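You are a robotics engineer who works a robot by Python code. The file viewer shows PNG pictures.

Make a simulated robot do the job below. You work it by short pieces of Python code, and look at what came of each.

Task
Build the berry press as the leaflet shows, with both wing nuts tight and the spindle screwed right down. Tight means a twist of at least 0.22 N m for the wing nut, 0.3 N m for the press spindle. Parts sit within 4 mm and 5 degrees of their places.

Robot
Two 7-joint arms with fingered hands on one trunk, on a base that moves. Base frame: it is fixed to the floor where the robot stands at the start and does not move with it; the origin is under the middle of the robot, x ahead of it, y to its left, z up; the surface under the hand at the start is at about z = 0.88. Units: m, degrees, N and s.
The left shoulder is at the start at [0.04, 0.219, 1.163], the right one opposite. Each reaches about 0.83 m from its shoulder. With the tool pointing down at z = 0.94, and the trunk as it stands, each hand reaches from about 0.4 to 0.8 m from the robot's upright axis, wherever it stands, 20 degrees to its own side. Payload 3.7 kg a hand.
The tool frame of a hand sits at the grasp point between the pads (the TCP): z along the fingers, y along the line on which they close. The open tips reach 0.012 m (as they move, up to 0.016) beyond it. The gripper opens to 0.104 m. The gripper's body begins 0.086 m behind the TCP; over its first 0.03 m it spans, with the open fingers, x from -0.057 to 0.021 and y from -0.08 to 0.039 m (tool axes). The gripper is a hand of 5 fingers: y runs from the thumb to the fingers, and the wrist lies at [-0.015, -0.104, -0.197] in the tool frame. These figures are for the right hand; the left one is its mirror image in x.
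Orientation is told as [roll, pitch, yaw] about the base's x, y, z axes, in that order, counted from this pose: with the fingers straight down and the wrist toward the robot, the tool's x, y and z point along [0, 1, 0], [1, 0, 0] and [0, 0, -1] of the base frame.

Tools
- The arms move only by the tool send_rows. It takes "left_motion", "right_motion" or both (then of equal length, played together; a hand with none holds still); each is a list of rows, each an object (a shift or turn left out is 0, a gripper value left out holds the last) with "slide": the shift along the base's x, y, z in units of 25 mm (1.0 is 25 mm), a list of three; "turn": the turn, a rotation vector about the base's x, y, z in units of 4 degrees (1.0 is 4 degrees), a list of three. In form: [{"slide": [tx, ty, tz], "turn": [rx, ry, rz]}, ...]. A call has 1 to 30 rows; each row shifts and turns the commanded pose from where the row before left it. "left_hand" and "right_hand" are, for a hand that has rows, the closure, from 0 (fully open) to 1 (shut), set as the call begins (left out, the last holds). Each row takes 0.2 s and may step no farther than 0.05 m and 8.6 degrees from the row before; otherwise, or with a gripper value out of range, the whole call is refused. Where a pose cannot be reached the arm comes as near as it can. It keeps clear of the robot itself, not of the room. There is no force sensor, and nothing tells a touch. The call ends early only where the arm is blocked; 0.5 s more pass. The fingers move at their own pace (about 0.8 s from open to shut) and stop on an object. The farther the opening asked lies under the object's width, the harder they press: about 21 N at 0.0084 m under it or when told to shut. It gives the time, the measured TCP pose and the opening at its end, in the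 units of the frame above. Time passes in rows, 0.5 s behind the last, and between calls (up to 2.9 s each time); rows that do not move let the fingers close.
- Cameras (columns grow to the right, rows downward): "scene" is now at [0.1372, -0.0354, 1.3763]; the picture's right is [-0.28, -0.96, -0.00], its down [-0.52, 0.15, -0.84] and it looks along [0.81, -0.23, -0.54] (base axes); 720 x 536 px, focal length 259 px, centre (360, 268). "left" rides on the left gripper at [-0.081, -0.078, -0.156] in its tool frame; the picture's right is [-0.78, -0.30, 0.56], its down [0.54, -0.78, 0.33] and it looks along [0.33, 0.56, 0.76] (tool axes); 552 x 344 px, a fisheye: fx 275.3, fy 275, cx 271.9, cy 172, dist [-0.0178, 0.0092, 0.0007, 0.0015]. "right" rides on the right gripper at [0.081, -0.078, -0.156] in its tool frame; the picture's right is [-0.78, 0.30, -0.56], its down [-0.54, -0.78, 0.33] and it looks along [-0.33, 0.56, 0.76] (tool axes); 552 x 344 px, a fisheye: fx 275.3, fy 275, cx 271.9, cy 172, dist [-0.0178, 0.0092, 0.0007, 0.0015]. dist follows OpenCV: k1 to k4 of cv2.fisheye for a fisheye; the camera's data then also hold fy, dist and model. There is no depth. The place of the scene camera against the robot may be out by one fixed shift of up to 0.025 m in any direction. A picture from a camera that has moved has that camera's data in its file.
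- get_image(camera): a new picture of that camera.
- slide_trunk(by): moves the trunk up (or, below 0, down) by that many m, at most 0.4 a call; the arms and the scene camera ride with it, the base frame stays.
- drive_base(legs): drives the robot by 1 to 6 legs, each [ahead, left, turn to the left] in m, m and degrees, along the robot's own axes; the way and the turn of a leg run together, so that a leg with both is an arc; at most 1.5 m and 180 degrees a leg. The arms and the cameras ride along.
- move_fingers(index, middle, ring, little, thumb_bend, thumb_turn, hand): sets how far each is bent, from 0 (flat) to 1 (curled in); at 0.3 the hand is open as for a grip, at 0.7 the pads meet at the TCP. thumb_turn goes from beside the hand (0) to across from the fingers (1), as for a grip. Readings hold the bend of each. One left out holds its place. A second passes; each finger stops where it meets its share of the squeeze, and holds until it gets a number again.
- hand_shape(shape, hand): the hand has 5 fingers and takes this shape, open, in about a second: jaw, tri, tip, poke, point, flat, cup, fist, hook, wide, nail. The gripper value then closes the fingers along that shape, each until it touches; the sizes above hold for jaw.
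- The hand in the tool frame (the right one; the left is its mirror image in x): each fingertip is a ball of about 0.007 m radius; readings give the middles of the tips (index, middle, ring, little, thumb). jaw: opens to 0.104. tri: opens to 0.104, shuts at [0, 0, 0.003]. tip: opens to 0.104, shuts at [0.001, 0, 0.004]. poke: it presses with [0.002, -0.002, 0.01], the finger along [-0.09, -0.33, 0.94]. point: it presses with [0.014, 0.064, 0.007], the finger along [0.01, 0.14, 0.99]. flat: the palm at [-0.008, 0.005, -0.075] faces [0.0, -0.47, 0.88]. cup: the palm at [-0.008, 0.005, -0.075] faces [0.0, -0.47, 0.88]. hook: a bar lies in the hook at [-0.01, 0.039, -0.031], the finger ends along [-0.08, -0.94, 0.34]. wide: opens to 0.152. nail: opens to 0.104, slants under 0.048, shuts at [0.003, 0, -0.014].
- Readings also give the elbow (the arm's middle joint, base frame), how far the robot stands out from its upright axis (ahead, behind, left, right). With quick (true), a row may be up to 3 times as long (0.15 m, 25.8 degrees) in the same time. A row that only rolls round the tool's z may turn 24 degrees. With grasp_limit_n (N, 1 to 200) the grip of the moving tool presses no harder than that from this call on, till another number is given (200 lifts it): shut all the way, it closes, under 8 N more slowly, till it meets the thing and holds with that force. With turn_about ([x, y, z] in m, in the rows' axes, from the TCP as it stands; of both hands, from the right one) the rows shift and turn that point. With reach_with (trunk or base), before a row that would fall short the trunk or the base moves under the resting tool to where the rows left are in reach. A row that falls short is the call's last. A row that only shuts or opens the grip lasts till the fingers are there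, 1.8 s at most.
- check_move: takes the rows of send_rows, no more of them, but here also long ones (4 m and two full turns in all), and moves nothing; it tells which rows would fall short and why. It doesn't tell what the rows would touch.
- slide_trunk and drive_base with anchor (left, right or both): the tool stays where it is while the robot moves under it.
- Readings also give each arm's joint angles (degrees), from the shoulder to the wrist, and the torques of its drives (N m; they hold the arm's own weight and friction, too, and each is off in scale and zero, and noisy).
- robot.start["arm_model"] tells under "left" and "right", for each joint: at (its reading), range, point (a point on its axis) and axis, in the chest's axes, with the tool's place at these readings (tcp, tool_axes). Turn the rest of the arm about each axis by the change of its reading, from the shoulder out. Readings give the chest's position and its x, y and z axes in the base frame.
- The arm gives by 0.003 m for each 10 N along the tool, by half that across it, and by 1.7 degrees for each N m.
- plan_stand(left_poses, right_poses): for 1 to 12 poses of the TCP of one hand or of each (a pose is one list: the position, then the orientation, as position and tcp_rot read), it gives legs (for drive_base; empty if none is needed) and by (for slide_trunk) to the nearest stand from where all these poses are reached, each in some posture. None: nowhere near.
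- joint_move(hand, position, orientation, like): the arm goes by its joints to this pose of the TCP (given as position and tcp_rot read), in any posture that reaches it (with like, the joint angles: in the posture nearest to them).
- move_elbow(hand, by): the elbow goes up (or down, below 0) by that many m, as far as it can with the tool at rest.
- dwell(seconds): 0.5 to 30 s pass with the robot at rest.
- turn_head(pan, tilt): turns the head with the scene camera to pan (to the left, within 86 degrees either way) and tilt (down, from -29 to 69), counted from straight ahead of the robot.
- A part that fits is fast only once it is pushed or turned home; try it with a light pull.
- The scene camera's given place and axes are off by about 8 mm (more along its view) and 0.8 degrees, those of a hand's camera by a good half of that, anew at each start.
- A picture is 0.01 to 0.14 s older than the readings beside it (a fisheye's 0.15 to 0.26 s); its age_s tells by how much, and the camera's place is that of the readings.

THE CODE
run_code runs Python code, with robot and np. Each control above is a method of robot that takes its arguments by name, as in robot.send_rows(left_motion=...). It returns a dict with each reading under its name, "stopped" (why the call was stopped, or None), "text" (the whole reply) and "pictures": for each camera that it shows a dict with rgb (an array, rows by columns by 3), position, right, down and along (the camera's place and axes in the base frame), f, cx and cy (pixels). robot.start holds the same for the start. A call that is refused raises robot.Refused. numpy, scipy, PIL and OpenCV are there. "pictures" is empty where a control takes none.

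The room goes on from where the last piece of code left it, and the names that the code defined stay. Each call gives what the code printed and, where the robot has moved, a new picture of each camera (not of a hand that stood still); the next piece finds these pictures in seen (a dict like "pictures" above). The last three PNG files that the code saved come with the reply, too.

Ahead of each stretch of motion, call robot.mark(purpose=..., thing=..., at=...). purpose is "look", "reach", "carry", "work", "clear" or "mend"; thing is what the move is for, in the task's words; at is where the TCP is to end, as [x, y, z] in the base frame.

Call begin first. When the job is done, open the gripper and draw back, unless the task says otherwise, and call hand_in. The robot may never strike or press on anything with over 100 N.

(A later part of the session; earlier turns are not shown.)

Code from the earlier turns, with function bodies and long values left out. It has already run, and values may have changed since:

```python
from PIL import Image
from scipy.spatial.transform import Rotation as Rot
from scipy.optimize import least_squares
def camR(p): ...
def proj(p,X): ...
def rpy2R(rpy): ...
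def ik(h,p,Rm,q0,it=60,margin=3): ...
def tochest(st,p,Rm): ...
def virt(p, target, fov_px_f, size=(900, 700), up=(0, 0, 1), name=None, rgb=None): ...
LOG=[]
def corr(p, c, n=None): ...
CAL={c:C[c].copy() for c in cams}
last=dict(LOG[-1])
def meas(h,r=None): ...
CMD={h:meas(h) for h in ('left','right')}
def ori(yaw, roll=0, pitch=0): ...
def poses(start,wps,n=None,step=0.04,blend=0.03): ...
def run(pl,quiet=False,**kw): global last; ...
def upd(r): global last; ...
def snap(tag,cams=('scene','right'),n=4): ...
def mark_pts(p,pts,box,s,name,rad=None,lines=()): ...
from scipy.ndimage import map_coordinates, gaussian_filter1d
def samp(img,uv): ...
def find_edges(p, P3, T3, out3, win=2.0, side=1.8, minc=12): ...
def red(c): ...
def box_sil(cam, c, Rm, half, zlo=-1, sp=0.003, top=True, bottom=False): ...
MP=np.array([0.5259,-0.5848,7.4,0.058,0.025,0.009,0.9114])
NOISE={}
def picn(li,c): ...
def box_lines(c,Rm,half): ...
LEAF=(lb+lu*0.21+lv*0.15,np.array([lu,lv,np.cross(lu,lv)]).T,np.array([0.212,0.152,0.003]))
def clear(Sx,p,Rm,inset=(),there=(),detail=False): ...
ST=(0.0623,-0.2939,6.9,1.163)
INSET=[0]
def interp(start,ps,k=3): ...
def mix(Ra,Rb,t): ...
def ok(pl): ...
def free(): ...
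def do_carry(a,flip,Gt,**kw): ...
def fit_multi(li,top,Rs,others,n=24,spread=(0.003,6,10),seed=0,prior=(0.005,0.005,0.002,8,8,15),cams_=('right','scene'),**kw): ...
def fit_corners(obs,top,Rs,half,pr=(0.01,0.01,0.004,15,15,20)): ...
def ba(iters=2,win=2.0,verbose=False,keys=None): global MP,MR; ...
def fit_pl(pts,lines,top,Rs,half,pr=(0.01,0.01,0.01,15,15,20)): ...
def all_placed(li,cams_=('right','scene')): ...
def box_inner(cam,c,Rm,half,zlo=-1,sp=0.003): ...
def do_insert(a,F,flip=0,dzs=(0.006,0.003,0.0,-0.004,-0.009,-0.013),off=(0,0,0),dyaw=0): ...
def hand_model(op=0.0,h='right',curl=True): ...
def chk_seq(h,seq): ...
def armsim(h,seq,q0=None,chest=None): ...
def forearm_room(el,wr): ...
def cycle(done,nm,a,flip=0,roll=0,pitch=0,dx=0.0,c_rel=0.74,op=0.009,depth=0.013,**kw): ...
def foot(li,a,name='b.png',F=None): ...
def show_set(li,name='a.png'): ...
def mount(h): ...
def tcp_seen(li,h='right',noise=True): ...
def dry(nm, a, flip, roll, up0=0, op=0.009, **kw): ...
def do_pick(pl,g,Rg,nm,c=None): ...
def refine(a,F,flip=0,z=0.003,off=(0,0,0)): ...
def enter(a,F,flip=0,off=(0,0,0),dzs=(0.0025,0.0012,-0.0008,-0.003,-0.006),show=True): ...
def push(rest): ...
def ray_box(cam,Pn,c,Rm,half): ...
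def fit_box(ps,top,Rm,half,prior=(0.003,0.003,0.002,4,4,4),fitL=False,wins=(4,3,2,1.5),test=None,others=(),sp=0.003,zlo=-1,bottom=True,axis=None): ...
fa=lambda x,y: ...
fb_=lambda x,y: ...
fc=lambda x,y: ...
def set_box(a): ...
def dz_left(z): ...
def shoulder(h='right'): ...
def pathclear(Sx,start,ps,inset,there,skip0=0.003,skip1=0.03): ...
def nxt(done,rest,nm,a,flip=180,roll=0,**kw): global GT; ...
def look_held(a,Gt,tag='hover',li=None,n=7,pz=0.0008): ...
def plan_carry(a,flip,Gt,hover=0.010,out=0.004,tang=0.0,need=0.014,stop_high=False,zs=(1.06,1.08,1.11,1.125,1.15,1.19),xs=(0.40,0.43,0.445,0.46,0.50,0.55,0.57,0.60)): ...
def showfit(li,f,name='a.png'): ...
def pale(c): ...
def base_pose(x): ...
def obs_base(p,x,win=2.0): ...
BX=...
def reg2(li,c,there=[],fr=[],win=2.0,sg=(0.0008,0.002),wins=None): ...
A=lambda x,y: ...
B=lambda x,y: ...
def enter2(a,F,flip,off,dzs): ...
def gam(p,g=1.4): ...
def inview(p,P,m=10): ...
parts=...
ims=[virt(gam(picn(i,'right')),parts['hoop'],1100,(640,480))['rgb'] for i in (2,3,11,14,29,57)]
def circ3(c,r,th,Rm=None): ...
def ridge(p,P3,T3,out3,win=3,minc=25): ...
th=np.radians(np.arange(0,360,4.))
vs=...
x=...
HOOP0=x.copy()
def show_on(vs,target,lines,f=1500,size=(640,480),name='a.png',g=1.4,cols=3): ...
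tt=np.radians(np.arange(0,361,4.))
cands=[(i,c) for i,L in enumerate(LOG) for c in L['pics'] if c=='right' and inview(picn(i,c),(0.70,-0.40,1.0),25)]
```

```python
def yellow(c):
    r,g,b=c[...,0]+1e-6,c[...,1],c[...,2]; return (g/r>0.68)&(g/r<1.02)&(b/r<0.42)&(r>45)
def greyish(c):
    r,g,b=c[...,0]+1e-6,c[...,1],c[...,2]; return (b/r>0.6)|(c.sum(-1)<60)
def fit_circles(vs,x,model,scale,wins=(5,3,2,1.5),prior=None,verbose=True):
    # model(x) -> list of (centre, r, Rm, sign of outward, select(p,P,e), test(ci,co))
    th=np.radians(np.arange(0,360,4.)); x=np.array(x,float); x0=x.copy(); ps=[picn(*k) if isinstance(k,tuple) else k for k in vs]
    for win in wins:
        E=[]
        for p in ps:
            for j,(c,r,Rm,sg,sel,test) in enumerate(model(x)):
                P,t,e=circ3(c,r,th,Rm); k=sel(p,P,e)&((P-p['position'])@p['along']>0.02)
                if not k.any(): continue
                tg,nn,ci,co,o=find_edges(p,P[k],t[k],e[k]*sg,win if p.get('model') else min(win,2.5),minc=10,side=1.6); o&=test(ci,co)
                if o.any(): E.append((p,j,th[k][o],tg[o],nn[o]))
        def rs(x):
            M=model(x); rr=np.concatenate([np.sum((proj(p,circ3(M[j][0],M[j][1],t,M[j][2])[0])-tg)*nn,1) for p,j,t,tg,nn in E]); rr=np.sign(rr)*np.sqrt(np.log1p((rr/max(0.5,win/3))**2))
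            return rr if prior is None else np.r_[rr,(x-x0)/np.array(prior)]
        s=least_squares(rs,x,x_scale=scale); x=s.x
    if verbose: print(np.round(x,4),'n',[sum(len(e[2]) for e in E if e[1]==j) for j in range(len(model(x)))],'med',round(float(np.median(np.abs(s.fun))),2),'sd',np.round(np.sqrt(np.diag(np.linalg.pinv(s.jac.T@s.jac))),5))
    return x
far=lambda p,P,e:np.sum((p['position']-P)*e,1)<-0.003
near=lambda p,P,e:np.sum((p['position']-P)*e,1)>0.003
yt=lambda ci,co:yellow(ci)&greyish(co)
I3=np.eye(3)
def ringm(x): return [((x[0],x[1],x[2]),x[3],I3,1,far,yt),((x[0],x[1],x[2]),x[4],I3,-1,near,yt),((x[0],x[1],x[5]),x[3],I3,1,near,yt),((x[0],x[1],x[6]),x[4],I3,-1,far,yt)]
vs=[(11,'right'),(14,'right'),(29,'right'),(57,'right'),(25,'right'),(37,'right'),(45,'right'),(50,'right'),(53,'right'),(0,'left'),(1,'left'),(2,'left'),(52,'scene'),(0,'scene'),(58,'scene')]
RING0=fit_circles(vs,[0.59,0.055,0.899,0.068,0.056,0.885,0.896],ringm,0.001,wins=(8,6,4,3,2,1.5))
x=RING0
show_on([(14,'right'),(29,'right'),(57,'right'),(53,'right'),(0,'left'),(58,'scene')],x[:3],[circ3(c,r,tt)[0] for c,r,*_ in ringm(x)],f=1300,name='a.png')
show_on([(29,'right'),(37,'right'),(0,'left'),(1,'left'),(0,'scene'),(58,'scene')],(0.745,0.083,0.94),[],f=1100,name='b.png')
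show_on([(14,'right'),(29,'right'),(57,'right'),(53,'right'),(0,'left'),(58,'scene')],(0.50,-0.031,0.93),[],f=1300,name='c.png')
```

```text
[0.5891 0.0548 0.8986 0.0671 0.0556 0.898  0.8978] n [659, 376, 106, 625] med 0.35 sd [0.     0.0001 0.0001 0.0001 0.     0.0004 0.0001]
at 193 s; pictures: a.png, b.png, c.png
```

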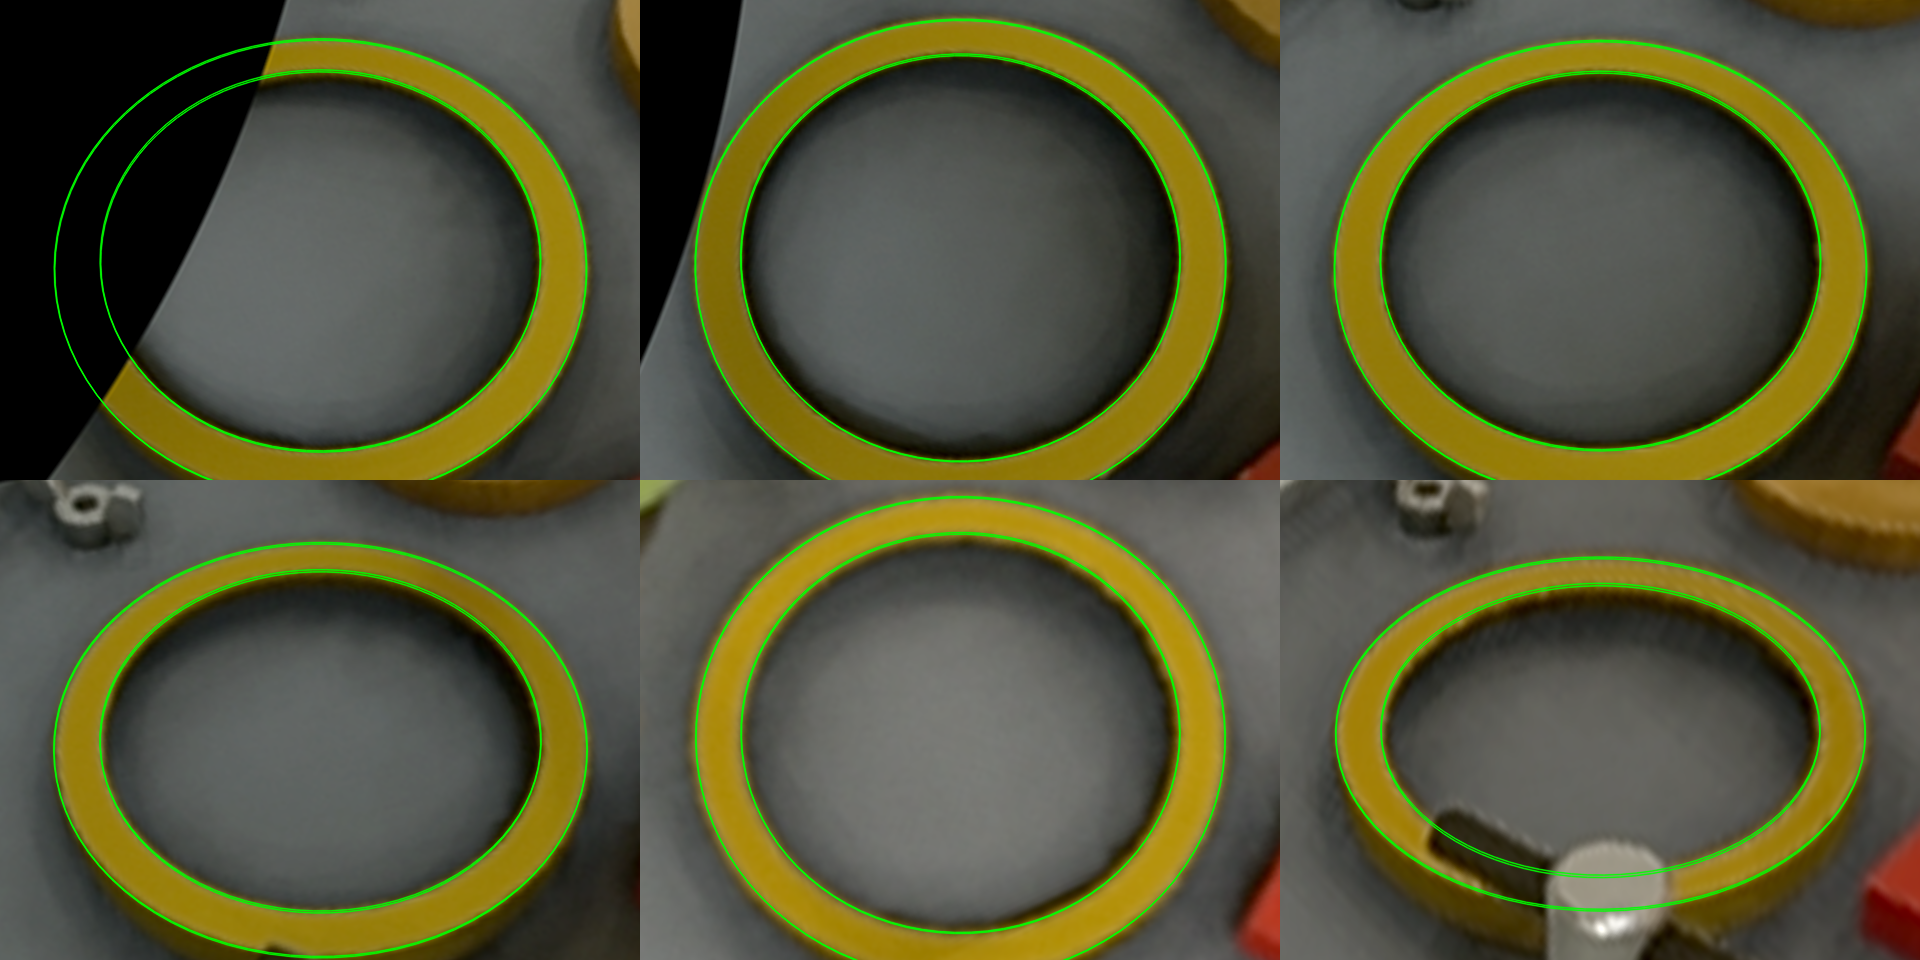

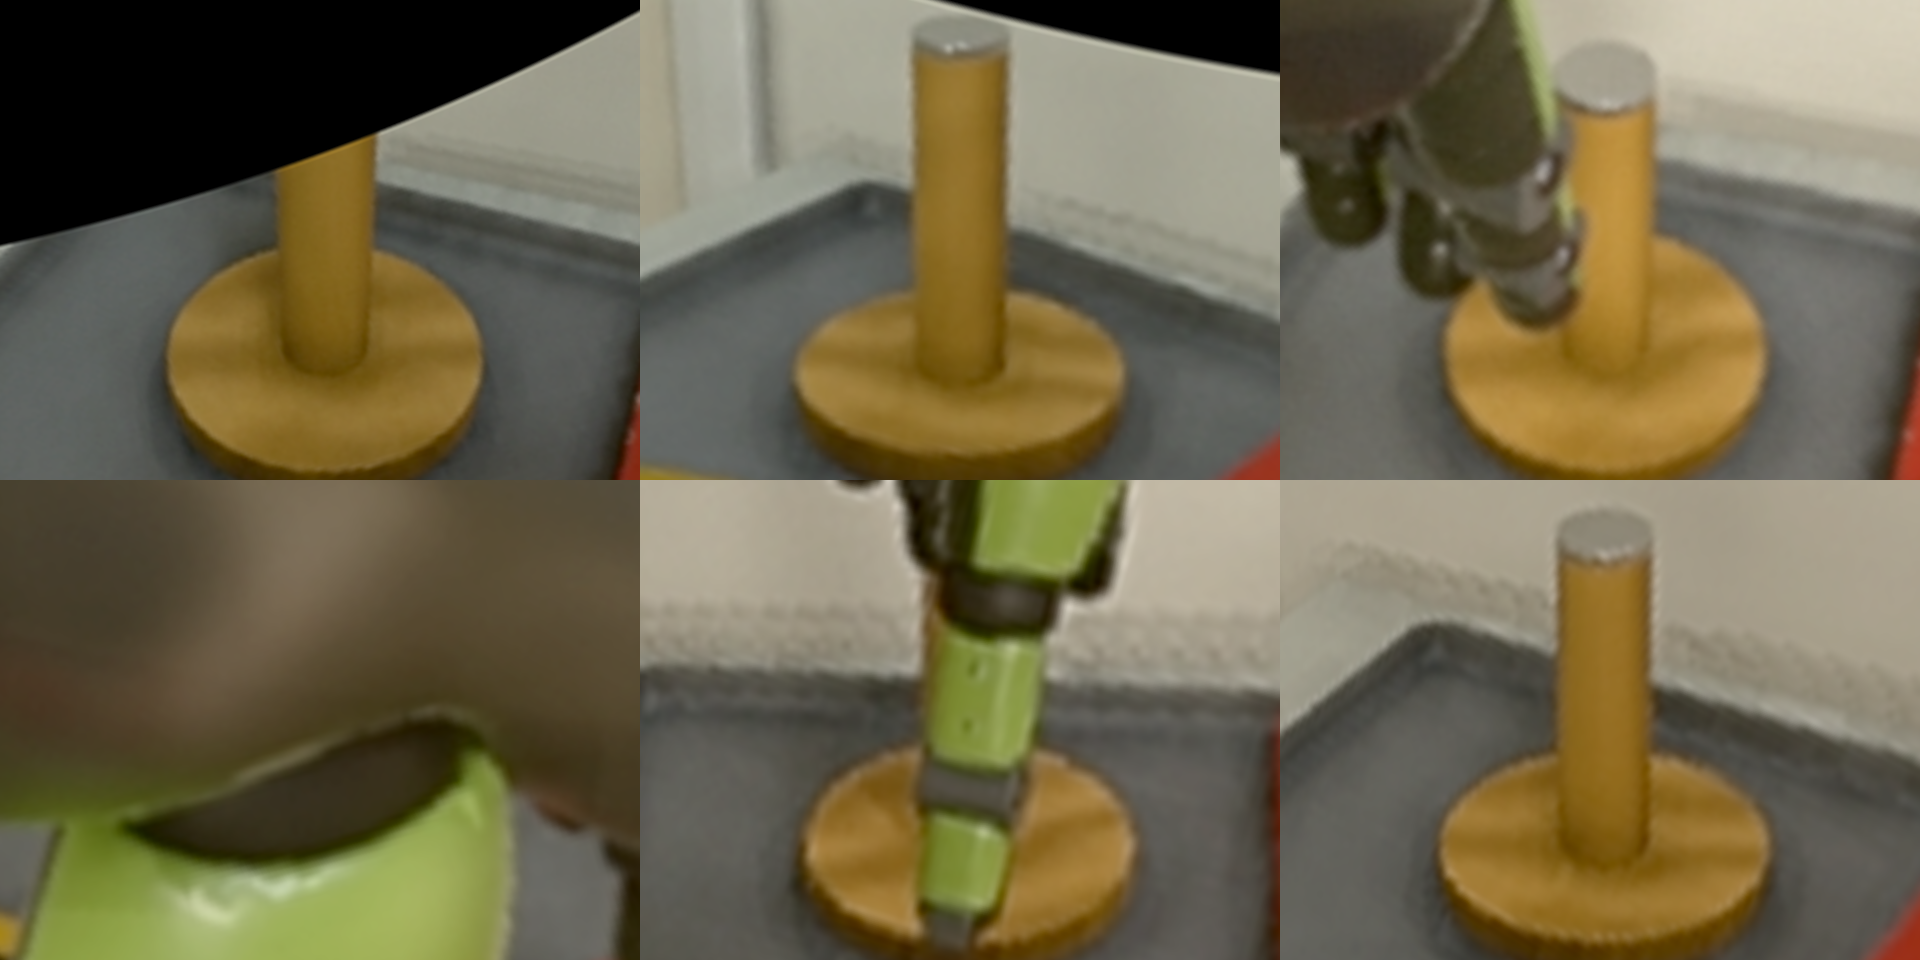

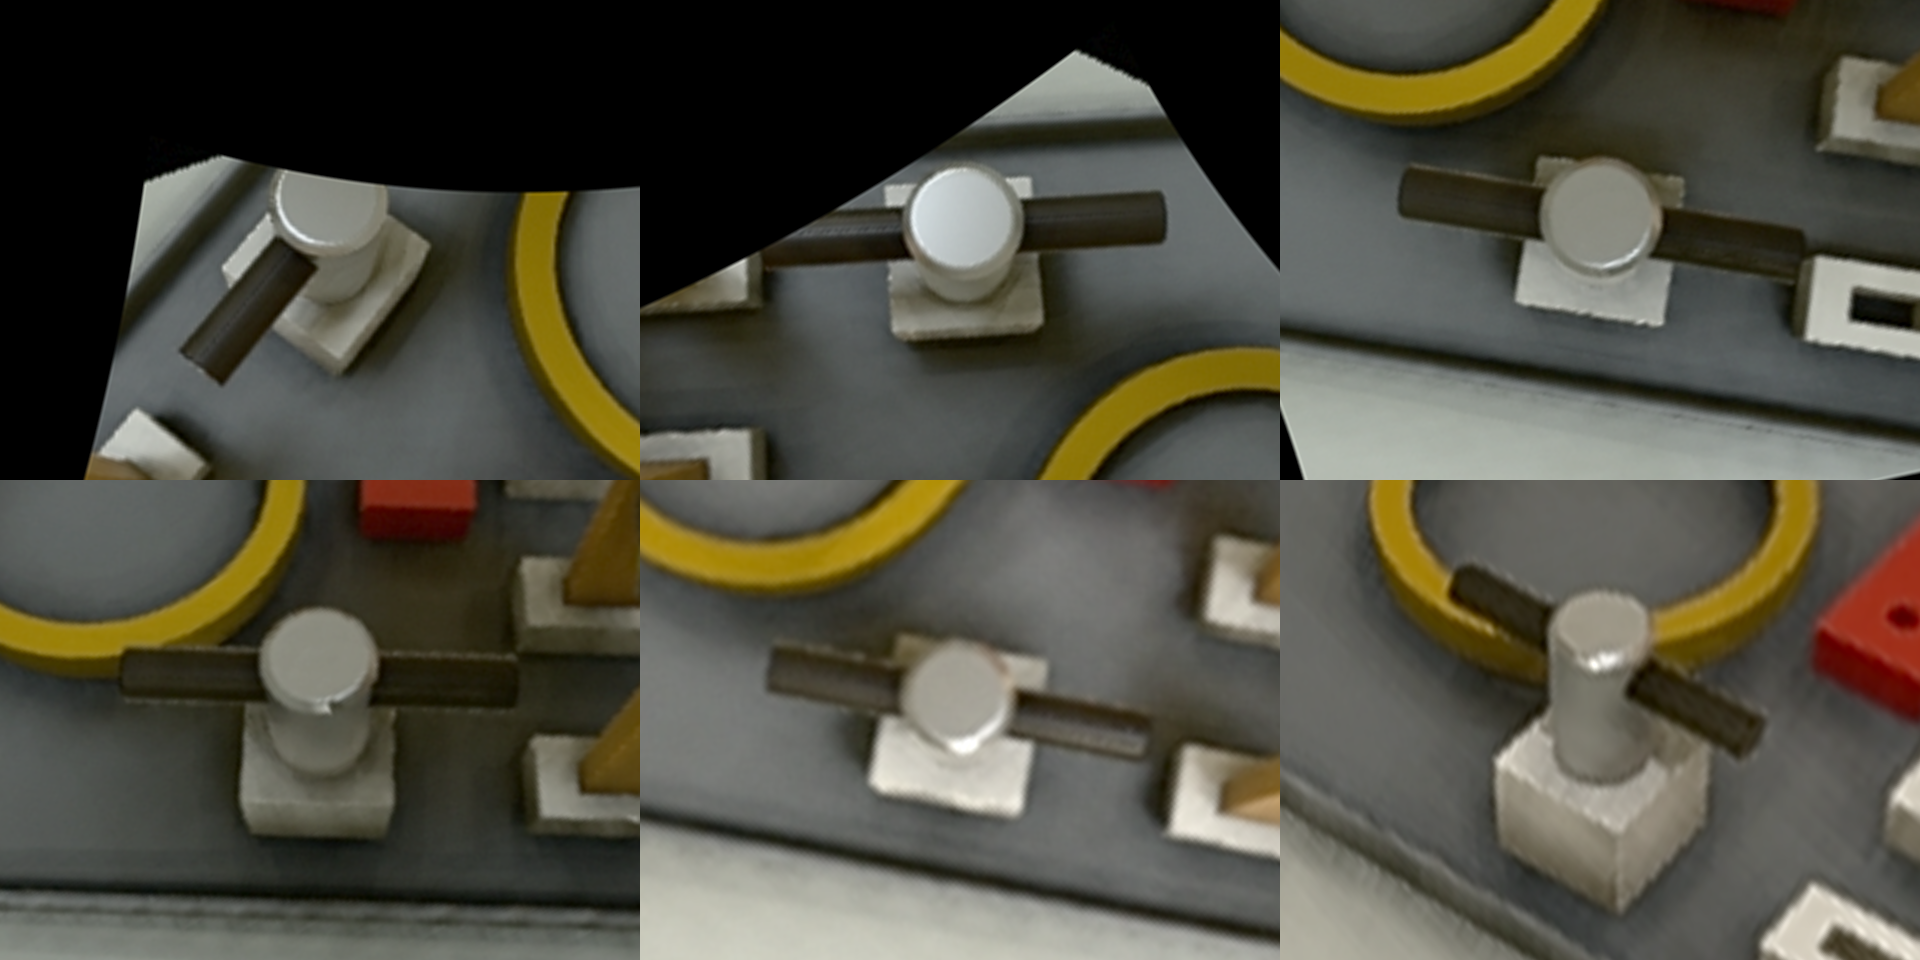

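```python
print(ST)
qL=np.array(last['left_joint angles'])
T_={'hoop':(0.7339,-0.1479,0.888),'ring':(0.589,0.055,0.888),'plate':(0.745,0.083,0.98),'beam':(0.709,-0.04,0.893),'nutF':(0.824,-0.098,0.895),'nutN':(0.634,0.162,0.895),'spindle':(0.502,-0.031,0.95),'press':(0.523,-0.5846,0.99),'pressHi':(0.523,-0.5846,1.13),'rod1':(0.510,-0.485,1.08),'rod2':(0.536,-0.684,1.08)}
def yawset(h,st,p,q0,lo=-180,hi=150,step=15):
    out=[]
    for yw in range(lo,hi+1,step):
        pc,Rc=tochest(st,p,rpy2R([0,0,yw])); q,e=ik(h,pc,Rc,q0,it=50,margin=4)
        if e<0.002: out.append(yw)
    return out
def rngs(l,step=15):
    o=[]
    for v in l:
        if o and v-o[-1][1]==step: o[-1][1]=v
        else: o.append([v,v])
    return o
for hd in (-15,-25,-35):
    st=list(ST); st[0],st[1],st[2]=0.0623,-0.2939,hd
    print(hd,{k:rngs(yawset('left',st,np.array(p),qL)) for k,p in T_.items()})
```

```text
(0.0623, -0.2939, 6.9, 1.163)
-15 {'hoop': [[-90, 90]], 'ring': [[-150, 120]], 'plate': [[-60, 105]], 'beam': [[-90, 105]], 'nutF': [[-30, 45]], 'nutN': [[-90, 120]], 'spindle': [[-180, 0], [30, 45]], 'press': [[-120, 0]], 'pressHi': [[-105, -15]], 'rod1': [[-150, 45]], 'rod2': []}
-25 {'hoop': [[-105, 105]], 'ring': [[-150, 90]], 'plate': [[-60, 105]], 'beam': [[-120, 105]], 'nutF': [[-60, 75]], 'nutN': [[-90, 105]], 'spindle': [[-165, -15]], 'press': [[-150, 30]], 'pressHi': [[-135, 15]], 'rod1': [[-165, 60]], 'rod2': [[-90, -30]]}
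-35 {'hoop': [[-135, 105]], 'ring': [[-180, 105]], 'plate': [[-75, 90]], 'beam': [[-135, 105]], 'nutF': [[-75, 90]], 'nutN': [[-105, 105]], 'spindle': [[-180, -30], [90, 90]], 'press': [[-165, 45]], 'pressHi': [[-150, 30]], 'rod1': [[-180, 75]], 'rod2': [[-120, 0]]}
at 193 s; pictures: none, as the robot has not moved
```

```python
push(0.0088); INSET.append(120)
p0,Rc=CMD['right']
end=(np.array([0.462,-0.56,1.125]),ori(-15))
ps=[(p0,Rc),(p0+[0,0,0.008],Rc)]
ps+=poses(ps[-1],[(p0+[0,0,0.05],Rc),end],step=0.035,blend=0.03)
Sx=hand_model(0.008); print([round(clear(Sx,p,Rm,[a for a in INSET if a!=120],[])*1000,1) for p,Rm in ps])
pl={'right':ps}
if ok(pl):
    robot.mark(purpose='clear',thing='stave 12',at=[float(v) for v in end[0]])
    run(pl,right_hand=0.76)
    snap('12 staves'); li=len(LOG)-1
    for c in ('right','scene'): NOISE[(li,c)]=reg2(li,c)
    ln=sum([box_lines(*set_box(a))[4:] for a in INSET],[])
    tops=[box_lines(*set_box(a)) for a in INSET]; print([np.round(l[:,2],3) for l in tops[0]])
```

```text
right t 193.5 at [ 0.487  -0.5413  0.9874] rot [1.6, -2.6, -52.4] meas-cmd mm [ 1.2 -0.7  2.6] deg [-0.3 -0.3 -0. ] open 0.0067 q [ 125   56 -126  135   70  -99  134]
[np.float64(3.3), np.float64(3.3), np.float64(3.5), np.float64(18.4), np.float64(37.8), np.float64(50.8), np.float64(56.3), np.float64(58.8), np.float64(63.7), np.float64(70.7), np.float64(76.0), np.float64(78.3)]
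right t 196.9 at [ 0.4627 -0.5618  1.1259] rot [0.1, 0.0, -15.3] meas-cmd mm [ 0.7 -1.8  0.9] deg [ 0.1 -0.  -0.3] open 0.0263 q [ 148   76 -113  133   86  -96   75]
LOG 61 12 staves
61 right reg2 105 [-0.4 -0.3 -0.7] [-0.04 -0.06  0.14]
61 scene reg2 133 [ 0. -0.  0.] [-0.01  0.01  0.  ]
[array([0.899, 0.899, 0.899, 0.899, 0.899, 0.899]), array([0.998, 0.998, 0.998, 0.998, 0.998, 0.998]), array([0.899, 0.899, 0.899, 0.899, 0.899, 0.899]), array([0.998, 0.998, 0.998, 0.998, 0.998, 0.998]), array([0.899, 0.899, 0.899, 0.899, 0.899, 0.899]), array([0.998, 0.998, 0.998, 0.998, 0.998, 0.998]), array([0.899, 0.899, 0.899, 0.899, 0.899, 0.899]), array([0.998, 0.998, 0.998, 0.998, 0.998, 0.998]), array([0.899, 0.919, 0.939, 0.959, 0.978, 0.998]), array([0.899, 0.919, 0.939, 0.959, 0.978, 0.998]), array([0.899, 0.919, 0.939, 0.959, 0.978, 0.998]), array([0.899, 0.919, 0.939, 0.959, 0.978, 0.998])]
at 197 s; pictures: scene, right
```

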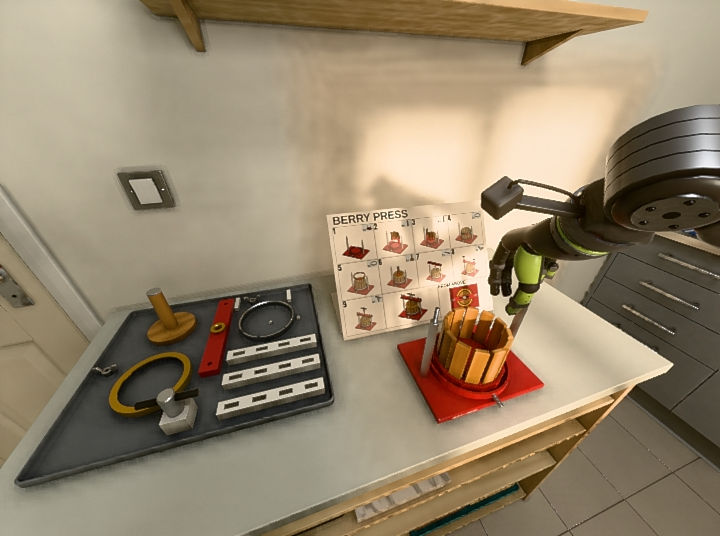

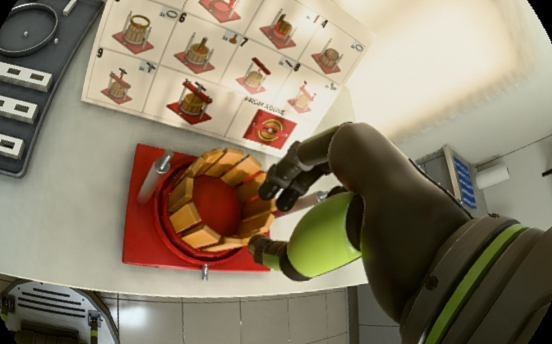

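```python
toplines=[box_lines(*set_box(a))[i] for a in INSET for i in (1,3,5,7)]
PC=np.array([MP[0],MP[1],0.998])
ims=[]
for c in ('right','scene'):
    p=picn(li,c); d=np.linalg.norm(PC-p['position']); q=virt(gam(p,1.2),PC-[0,0,0.015],5200*d,(900,900),up=(1,0,0.3))
    ims.append((q['rgb'],mark_pts(q,[],(0,0,900,900),1,None,lines=toplines+[circ3(PC,0.0639,tt)[0]])))
Image.fromarray(np.hstack([ims[0][0],ims[1][0]])).save('a.png'); Image.fromarray(np.hstack([ims[0][1],ims[1][1]])).save('b.png')
```

```text
at 197 s; pictures: a.png, b.png
```

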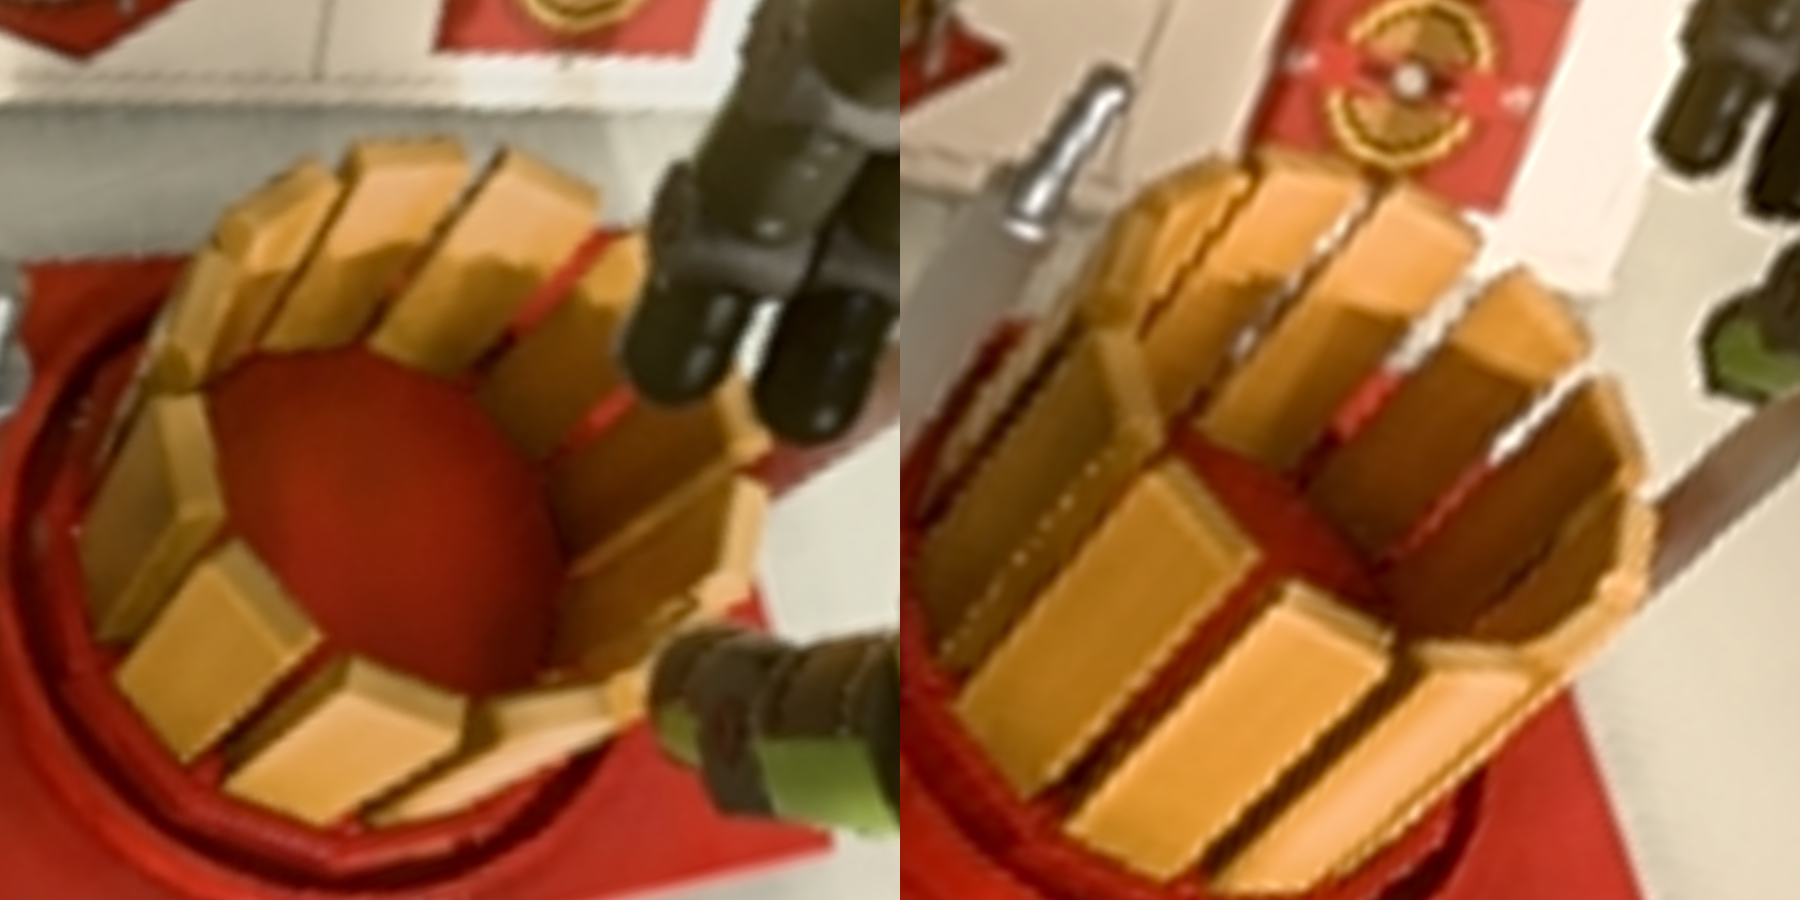

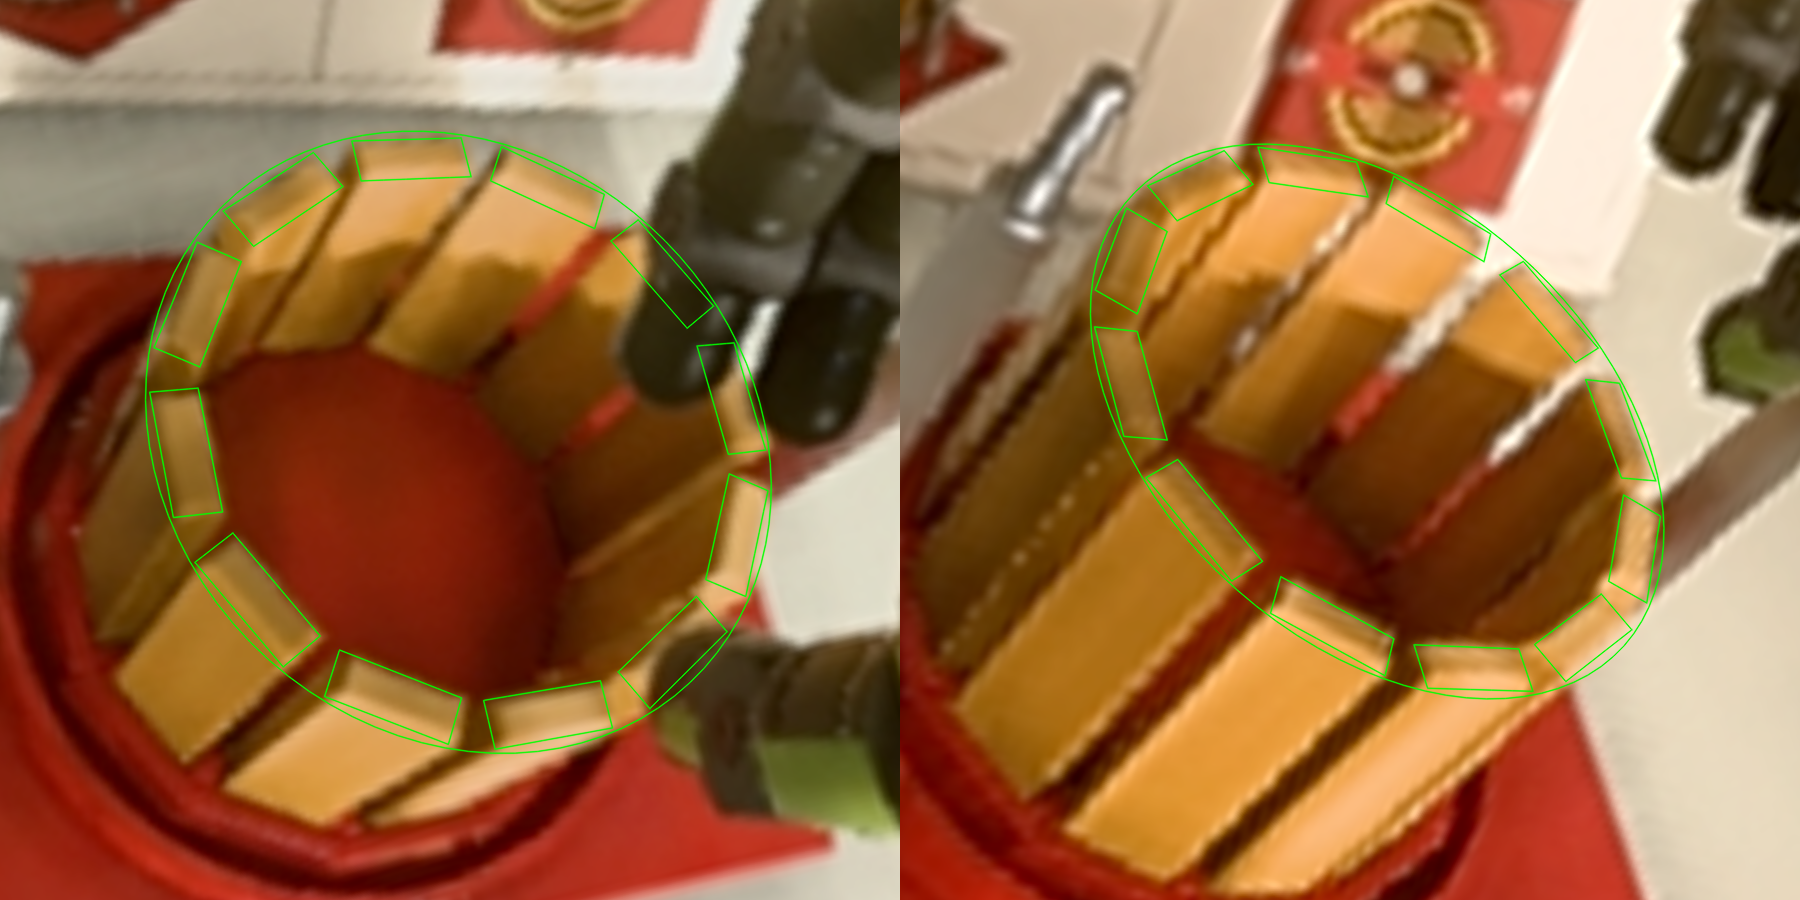

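```python
bx=np.array([0.0623,-0.2938])
ims=[]
for k in [(61,'right'),(47,'right'),(27,'right'),(2,'left')]:
    p=picn(*k); q=virt(gam(p,1.6),(bx[0]+0.1,bx[1],0.2),900,(800,700),up=(1,0,0))
    ims.append(mark_pts(q,[],(0,0,800,700),1,None,lines=[circ3((bx[0],bx[1],z),0.27,tt)[0] for z in (0.05,0.25)]))
Image.fromarray(np.vstack([np.hstack(ims[:2]),np.hstack(ims[2:])])).save('a.png')
print(LOG[0]['stands out'],LOG[1]['stands out'],LOG[0]['robot x, y, heading'],LOG[1]['robot x, y, heading'])
```

```text
[0.615, 0.344, 0.379, 0.601] [0.615, 0.344, 0.379, 0.602] [0.0015, -0.0022, 0.1] [0.0623, -0.2939, 6.9]
at 197 s; pictures: a.png
```

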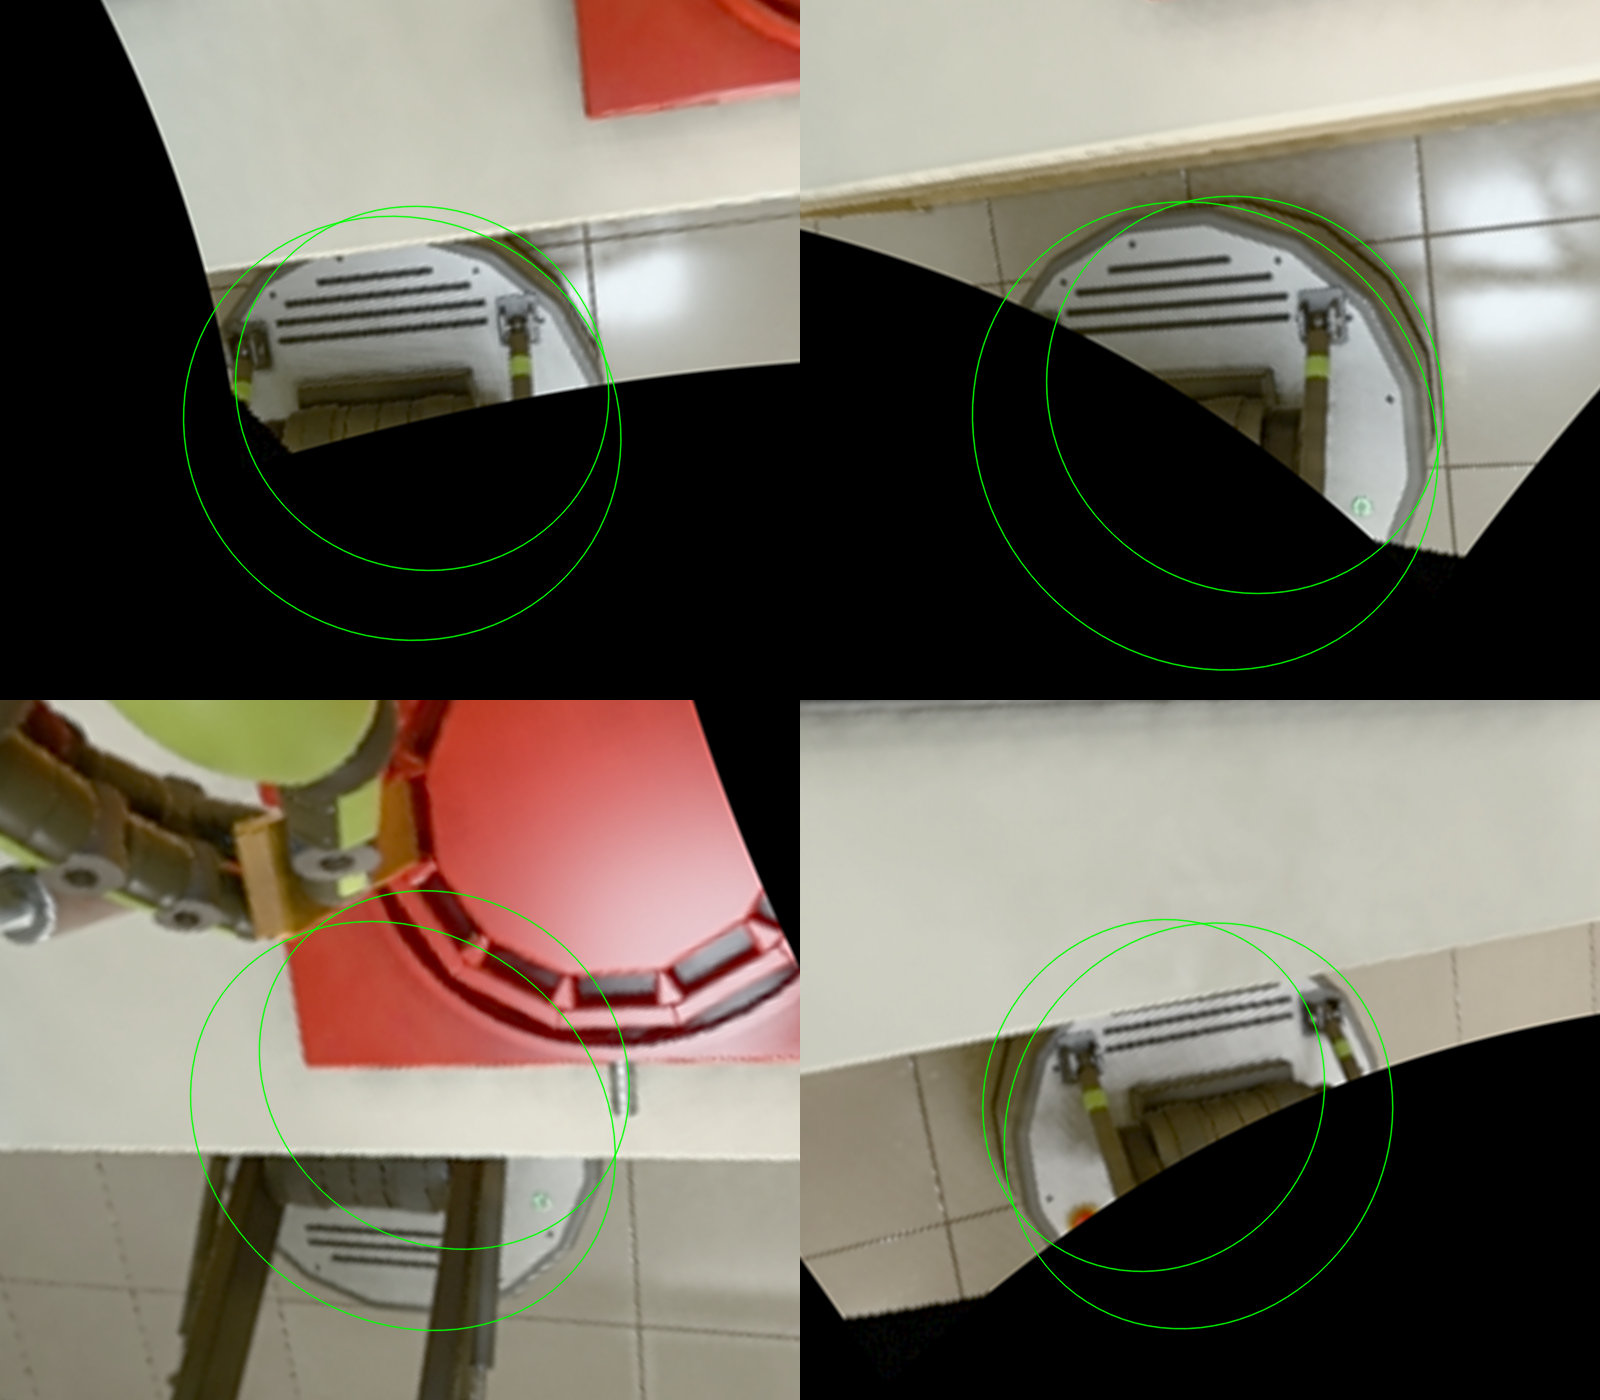

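```python
robot.mark(purpose='reach',thing='steel hoop',at=[0.734,-0.148,0.89])
pre=dict(last)
r=upd(robot.drive_base(legs=[[0.005,-0.056,-40]])); print(r['text'][:1500])
r=upd(robot.turn_head(pan=22,tilt=36))
r=upd(robot.hand_shape(shape='wide',hand='left'))
print(last['left_fingertips'],last['left_bend'],last['left_opening'],last['left_position'],last['left_tcp_rot'],last['robot x, y, heading'],last['chest position'])
snap('stand2',('scene','left','right'))
```

```text
clock: 199.3
left_position: [0.6538, -0.2751, 1.1502]
left_tcp_rot: [-0.3, 0.0, -70.8]
left_opening: 0.1036
left_shape: jaw
left_bend: [0.3, 0.3, 0.3, 0.3, 0.3, 0.97]
left_fingertips: [[-0.0057, 0.058, 0.0032], [0.0111, 0.0593, 0.0037], [0.0279, 0.0593, 0.0003], [0.0428, 0.0567, -0.0183], [-0.0004, -0.0593, 0.002]]
left_joint angles: [88.0, 72.6, -51.0, 90.4, 101.3, -91.7, -15.4]
left_joint torques: [9.66, 1.98, 7.09, 0.46, 0.38, 0.72, 0.12]
left_elbow: [0.4713, -0.0011, 1.1706]
right_position: [0.1841, -0.8092, 1.1249]
right_tcp_rot: [0.0, 0.0, -55.4]
right_opening: 0.0263
right_shape: tri
right_bend: [0.6, 0.6, 0.95, 0.96, 0.6, 1.0]
right_fingertips: [[0.0088, 0.0197, 0.0041], [-0.009, 0.0195, 0.0039], [-0.0243, -0.0078, -0.0548], [-0.0361, -0.0081, -0.062], [0.0002, -0.0193, 0.0027]]
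right_joint angles: [147.5, 75.4, -113.3, 133.4, 85.9, -95.9, 74.4]
right_joint torques: [5.82, -7.77, 4.99, -2.67, -0.76, 0.24, 0.03]
right_elbow: [-0.15, -0.8381, 1.2409]
trunk travel left (down, up): [-0.4, 0.071]
robot x, y, heading: [0.0571, -0.3466, -33.8]
stands out: [0.536, 0.344, 0.582, 0.59]
chest position: [0.0592, -0.3486, 1.1627]
chest axes: [[0.8315, -0.5555, -0.001], [0.5555, 0.8315, -0.0006], [0.0012, 0.0, 1.0]]
head pan, tilt: [-16.1, 32.3]
[[-0.0059, 0.0812, -0.0126], [0.0104, 0.0802, -0.0107], [0.0274, 0.0811, -0.0154], [0.045, 0.0738, -0.0341], [-0.0011, -0.0831, -0.0163]] [0.15, 0.18, 0.14, 0.04, 0.0, 1.0] 0.1504 [0.6536, -0.2752, 1.1503] [-0.3, 0.0, -70.8] [0.0572, -0.3466, -33.8] [0.059, -0.3488, 1.1627]
LOG 62 stand2
at 202 s; pictures: scene, right, left
```

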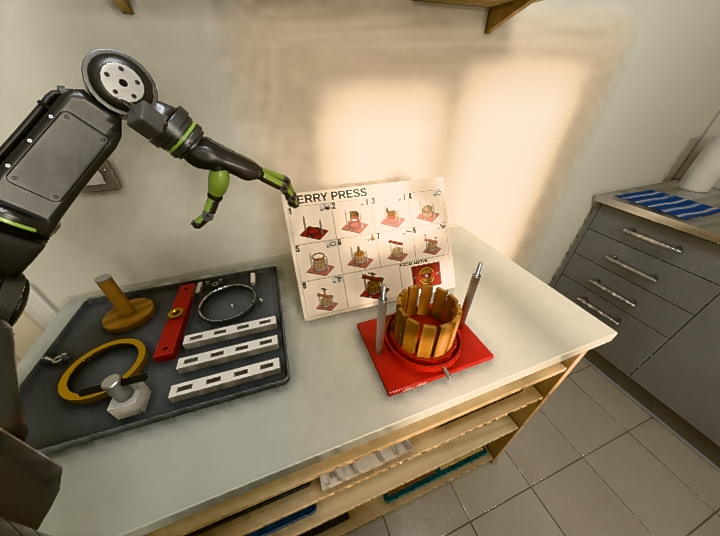

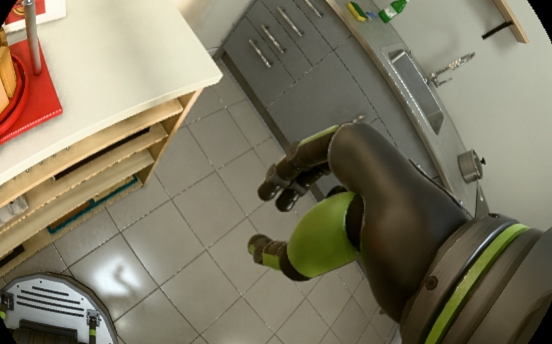

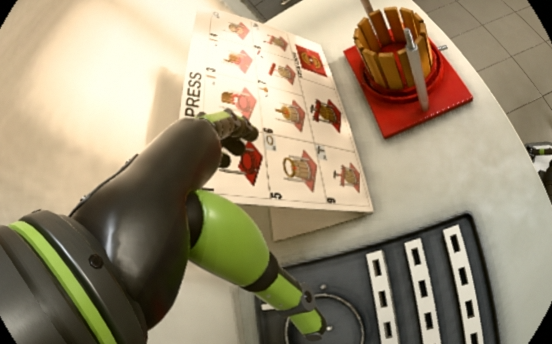

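```python
for h in ('left','right'): CMD[h]=meas(h)
li=len(LOG)-1
def obs_all(q,win,use):
    out=[]
    cc,Rm,h=base_pose(BX)
    if 'base' in use:
        U,tg,nn=obs_base(q,BX,win)
        if len(U): out.append(('base',cc+(U*h)@Rm.T,tg,nn))
    th=np.radians(np.arange(0,360,4.))
    if 'hoop' in use:
        P,t,e=circ3(HOOP0[:3],HOOP0[3],th); k=(P-q['position'])@q['along']>0.02
        if k.any():
            tg,nn,o=ridge(q,P[k],t[k],e[k],win); out.append(('hoop',P[k][o],tg[o],nn[o]))
    if 'ring' in use:
        for c,r,Rm,sg,sel,test in ringm(RING0)[:2]:
            P,t,e=circ3(c,r,th); k=sel(q,P,e)&((P-q['position'])@q['along']>0.02)
            if k.any():
                tg,nn,ci,co,o=find_edges(q,P[k],t[k],e[k]*sg,win,minc=10,side=1.6); o&=test(ci,co); out.append(('ring',P[k][o],tg[o],nn[o]))
    if 'racks' in use:
        for c,Rm,h in RACKS:
            U,T,O=box_sil(q['position'],c,Rm,h,sp=0.012,bottom=False); k=(np.abs(T[:,2])<0.5); U,T,O=U[k],T[k],O[k]; P=c+(U*h)@Rm.T; k=(P-q['position'])@q['along']>0.02
            if k.any():
                tg,nn,ci,co,o=find_edges(q,P[k],T[k]@Rm.T,O[k]@Rm.T,win,minc=20,side=1.6); o&=(ci.mean(1)>1.4*co.mean(1))&(ci[:,2]>0.7*ci[:,0])&(co[:,2]>0.7*co[:,0]); out.append(('racks',P[k][o],tg[o],nn[o]))
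    return [o for o in out if len(o[1])]
def reg3(li,c,use=('base',),wins=(2,1.6),sg=(0.0008,0.002),store=True,quiet=False):
    n=np.zeros(6); sg=np.r_[[sg[0]]*3,[sg[1]]*3]; raw=LOG[li]['pics'][c]; E=[]
    for w in wins:
        E=obs_all(corr(raw,CAL[c],n),w,use)
        if not E: break
        P3,tg,nn=[np.concatenate([e[i] for e in E]) for i in (1,2,3)]
        def rs(n):
            rr=np.sum((proj(corr(raw,CAL[c],n),P3)-tg)*nn,1); return np.r_[np.sign(rr)*np.sqrt(np.log1p((rr/max(0.5,w/4))**2))*0.5,n/sg]
        s=least_squares(rs,n,x_scale=sg); n=s.x
    if not quiet: print(li,c,'reg',[(e[0],len(e[1])) for e in E],np.round(n[:3]*1000,1),np.round(np.degrees(n[3:]),2),'med',round(float(np.median(np.abs(s.fun[:-6]))),2) if E else None)
    if store: NOISE[(li,c)]=n
    return n
for c in ('scene','left','right'):
    reg3(li,c,('base','hoop','ring'),wins=(5,3,2,1.5),sg=(0.003,0.005))
    a,b=corr(LOG[li]['pics'][c],CAL[c]),picn(li,c); print('   world shift of camera',np.round((b['position']-a['position'])*1000,1),'turn',np.round(np.degrees(Rot.from_matrix(camR(b)@camR(a).T).as_rotvec()),2))
print(CAL)
cc,Rm,h=base_pose(BX); ln=box_lines(cc,Rm,h)+[circ3(HOOP0[:3],HOOP0[3],tt)[0],circ3(RING0[:3],RING0[3],tt)[0]]+toplines
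Image.fromarray(np.vstack([mark_pts(picn(li,'scene'),[],(40,250,520,430),3,None,lines=ln),mark_pts(picn(li,'left'),[],(72,0,552,344),3,None,lines=ln)])).save('a.png')
```

```text
62 scene reg [('base', 135), ('hoop', 53), ('ring', 4), ('ring', 21)] [0.1 0.1 0.3] [0.07 0.01 0.02] med 0.08
   world shift of camera [ 0.1 -0.1 -0.2] turn [-0.01 -0.07 -0.02]
62 left reg [('base', 149), ('hoop', 31)] [-0.2 -0.8  1. ] [ 0.03 -0.03  0.04] med 0.11
   world shift of camera [ 0.5 -1.1 -0.4] turn [-0.01 -0.05 -0.04]
62 right reg [('base', 69)] [-1.1 -1.  -0.1] [-0.01 -0.02  0.03] med 0.06
   world shift of camera [ 1.4  0.4 -0.2] turn [ 0.02 -0.02 -0.02]
{'scene': array([-0.0069,  0.0103,  0.0084, -0.0033,  0.0045,  0.0038]), 'left': array([-0.0049,  0.0014, -0.0014, -0.0034,  0.0087, -0.0004]), 'right': array([ 0.0016,  0.    , -0.0074, -0.0057, -0.0035, -0.0084])}
at 202 s; pictures: a.png
```

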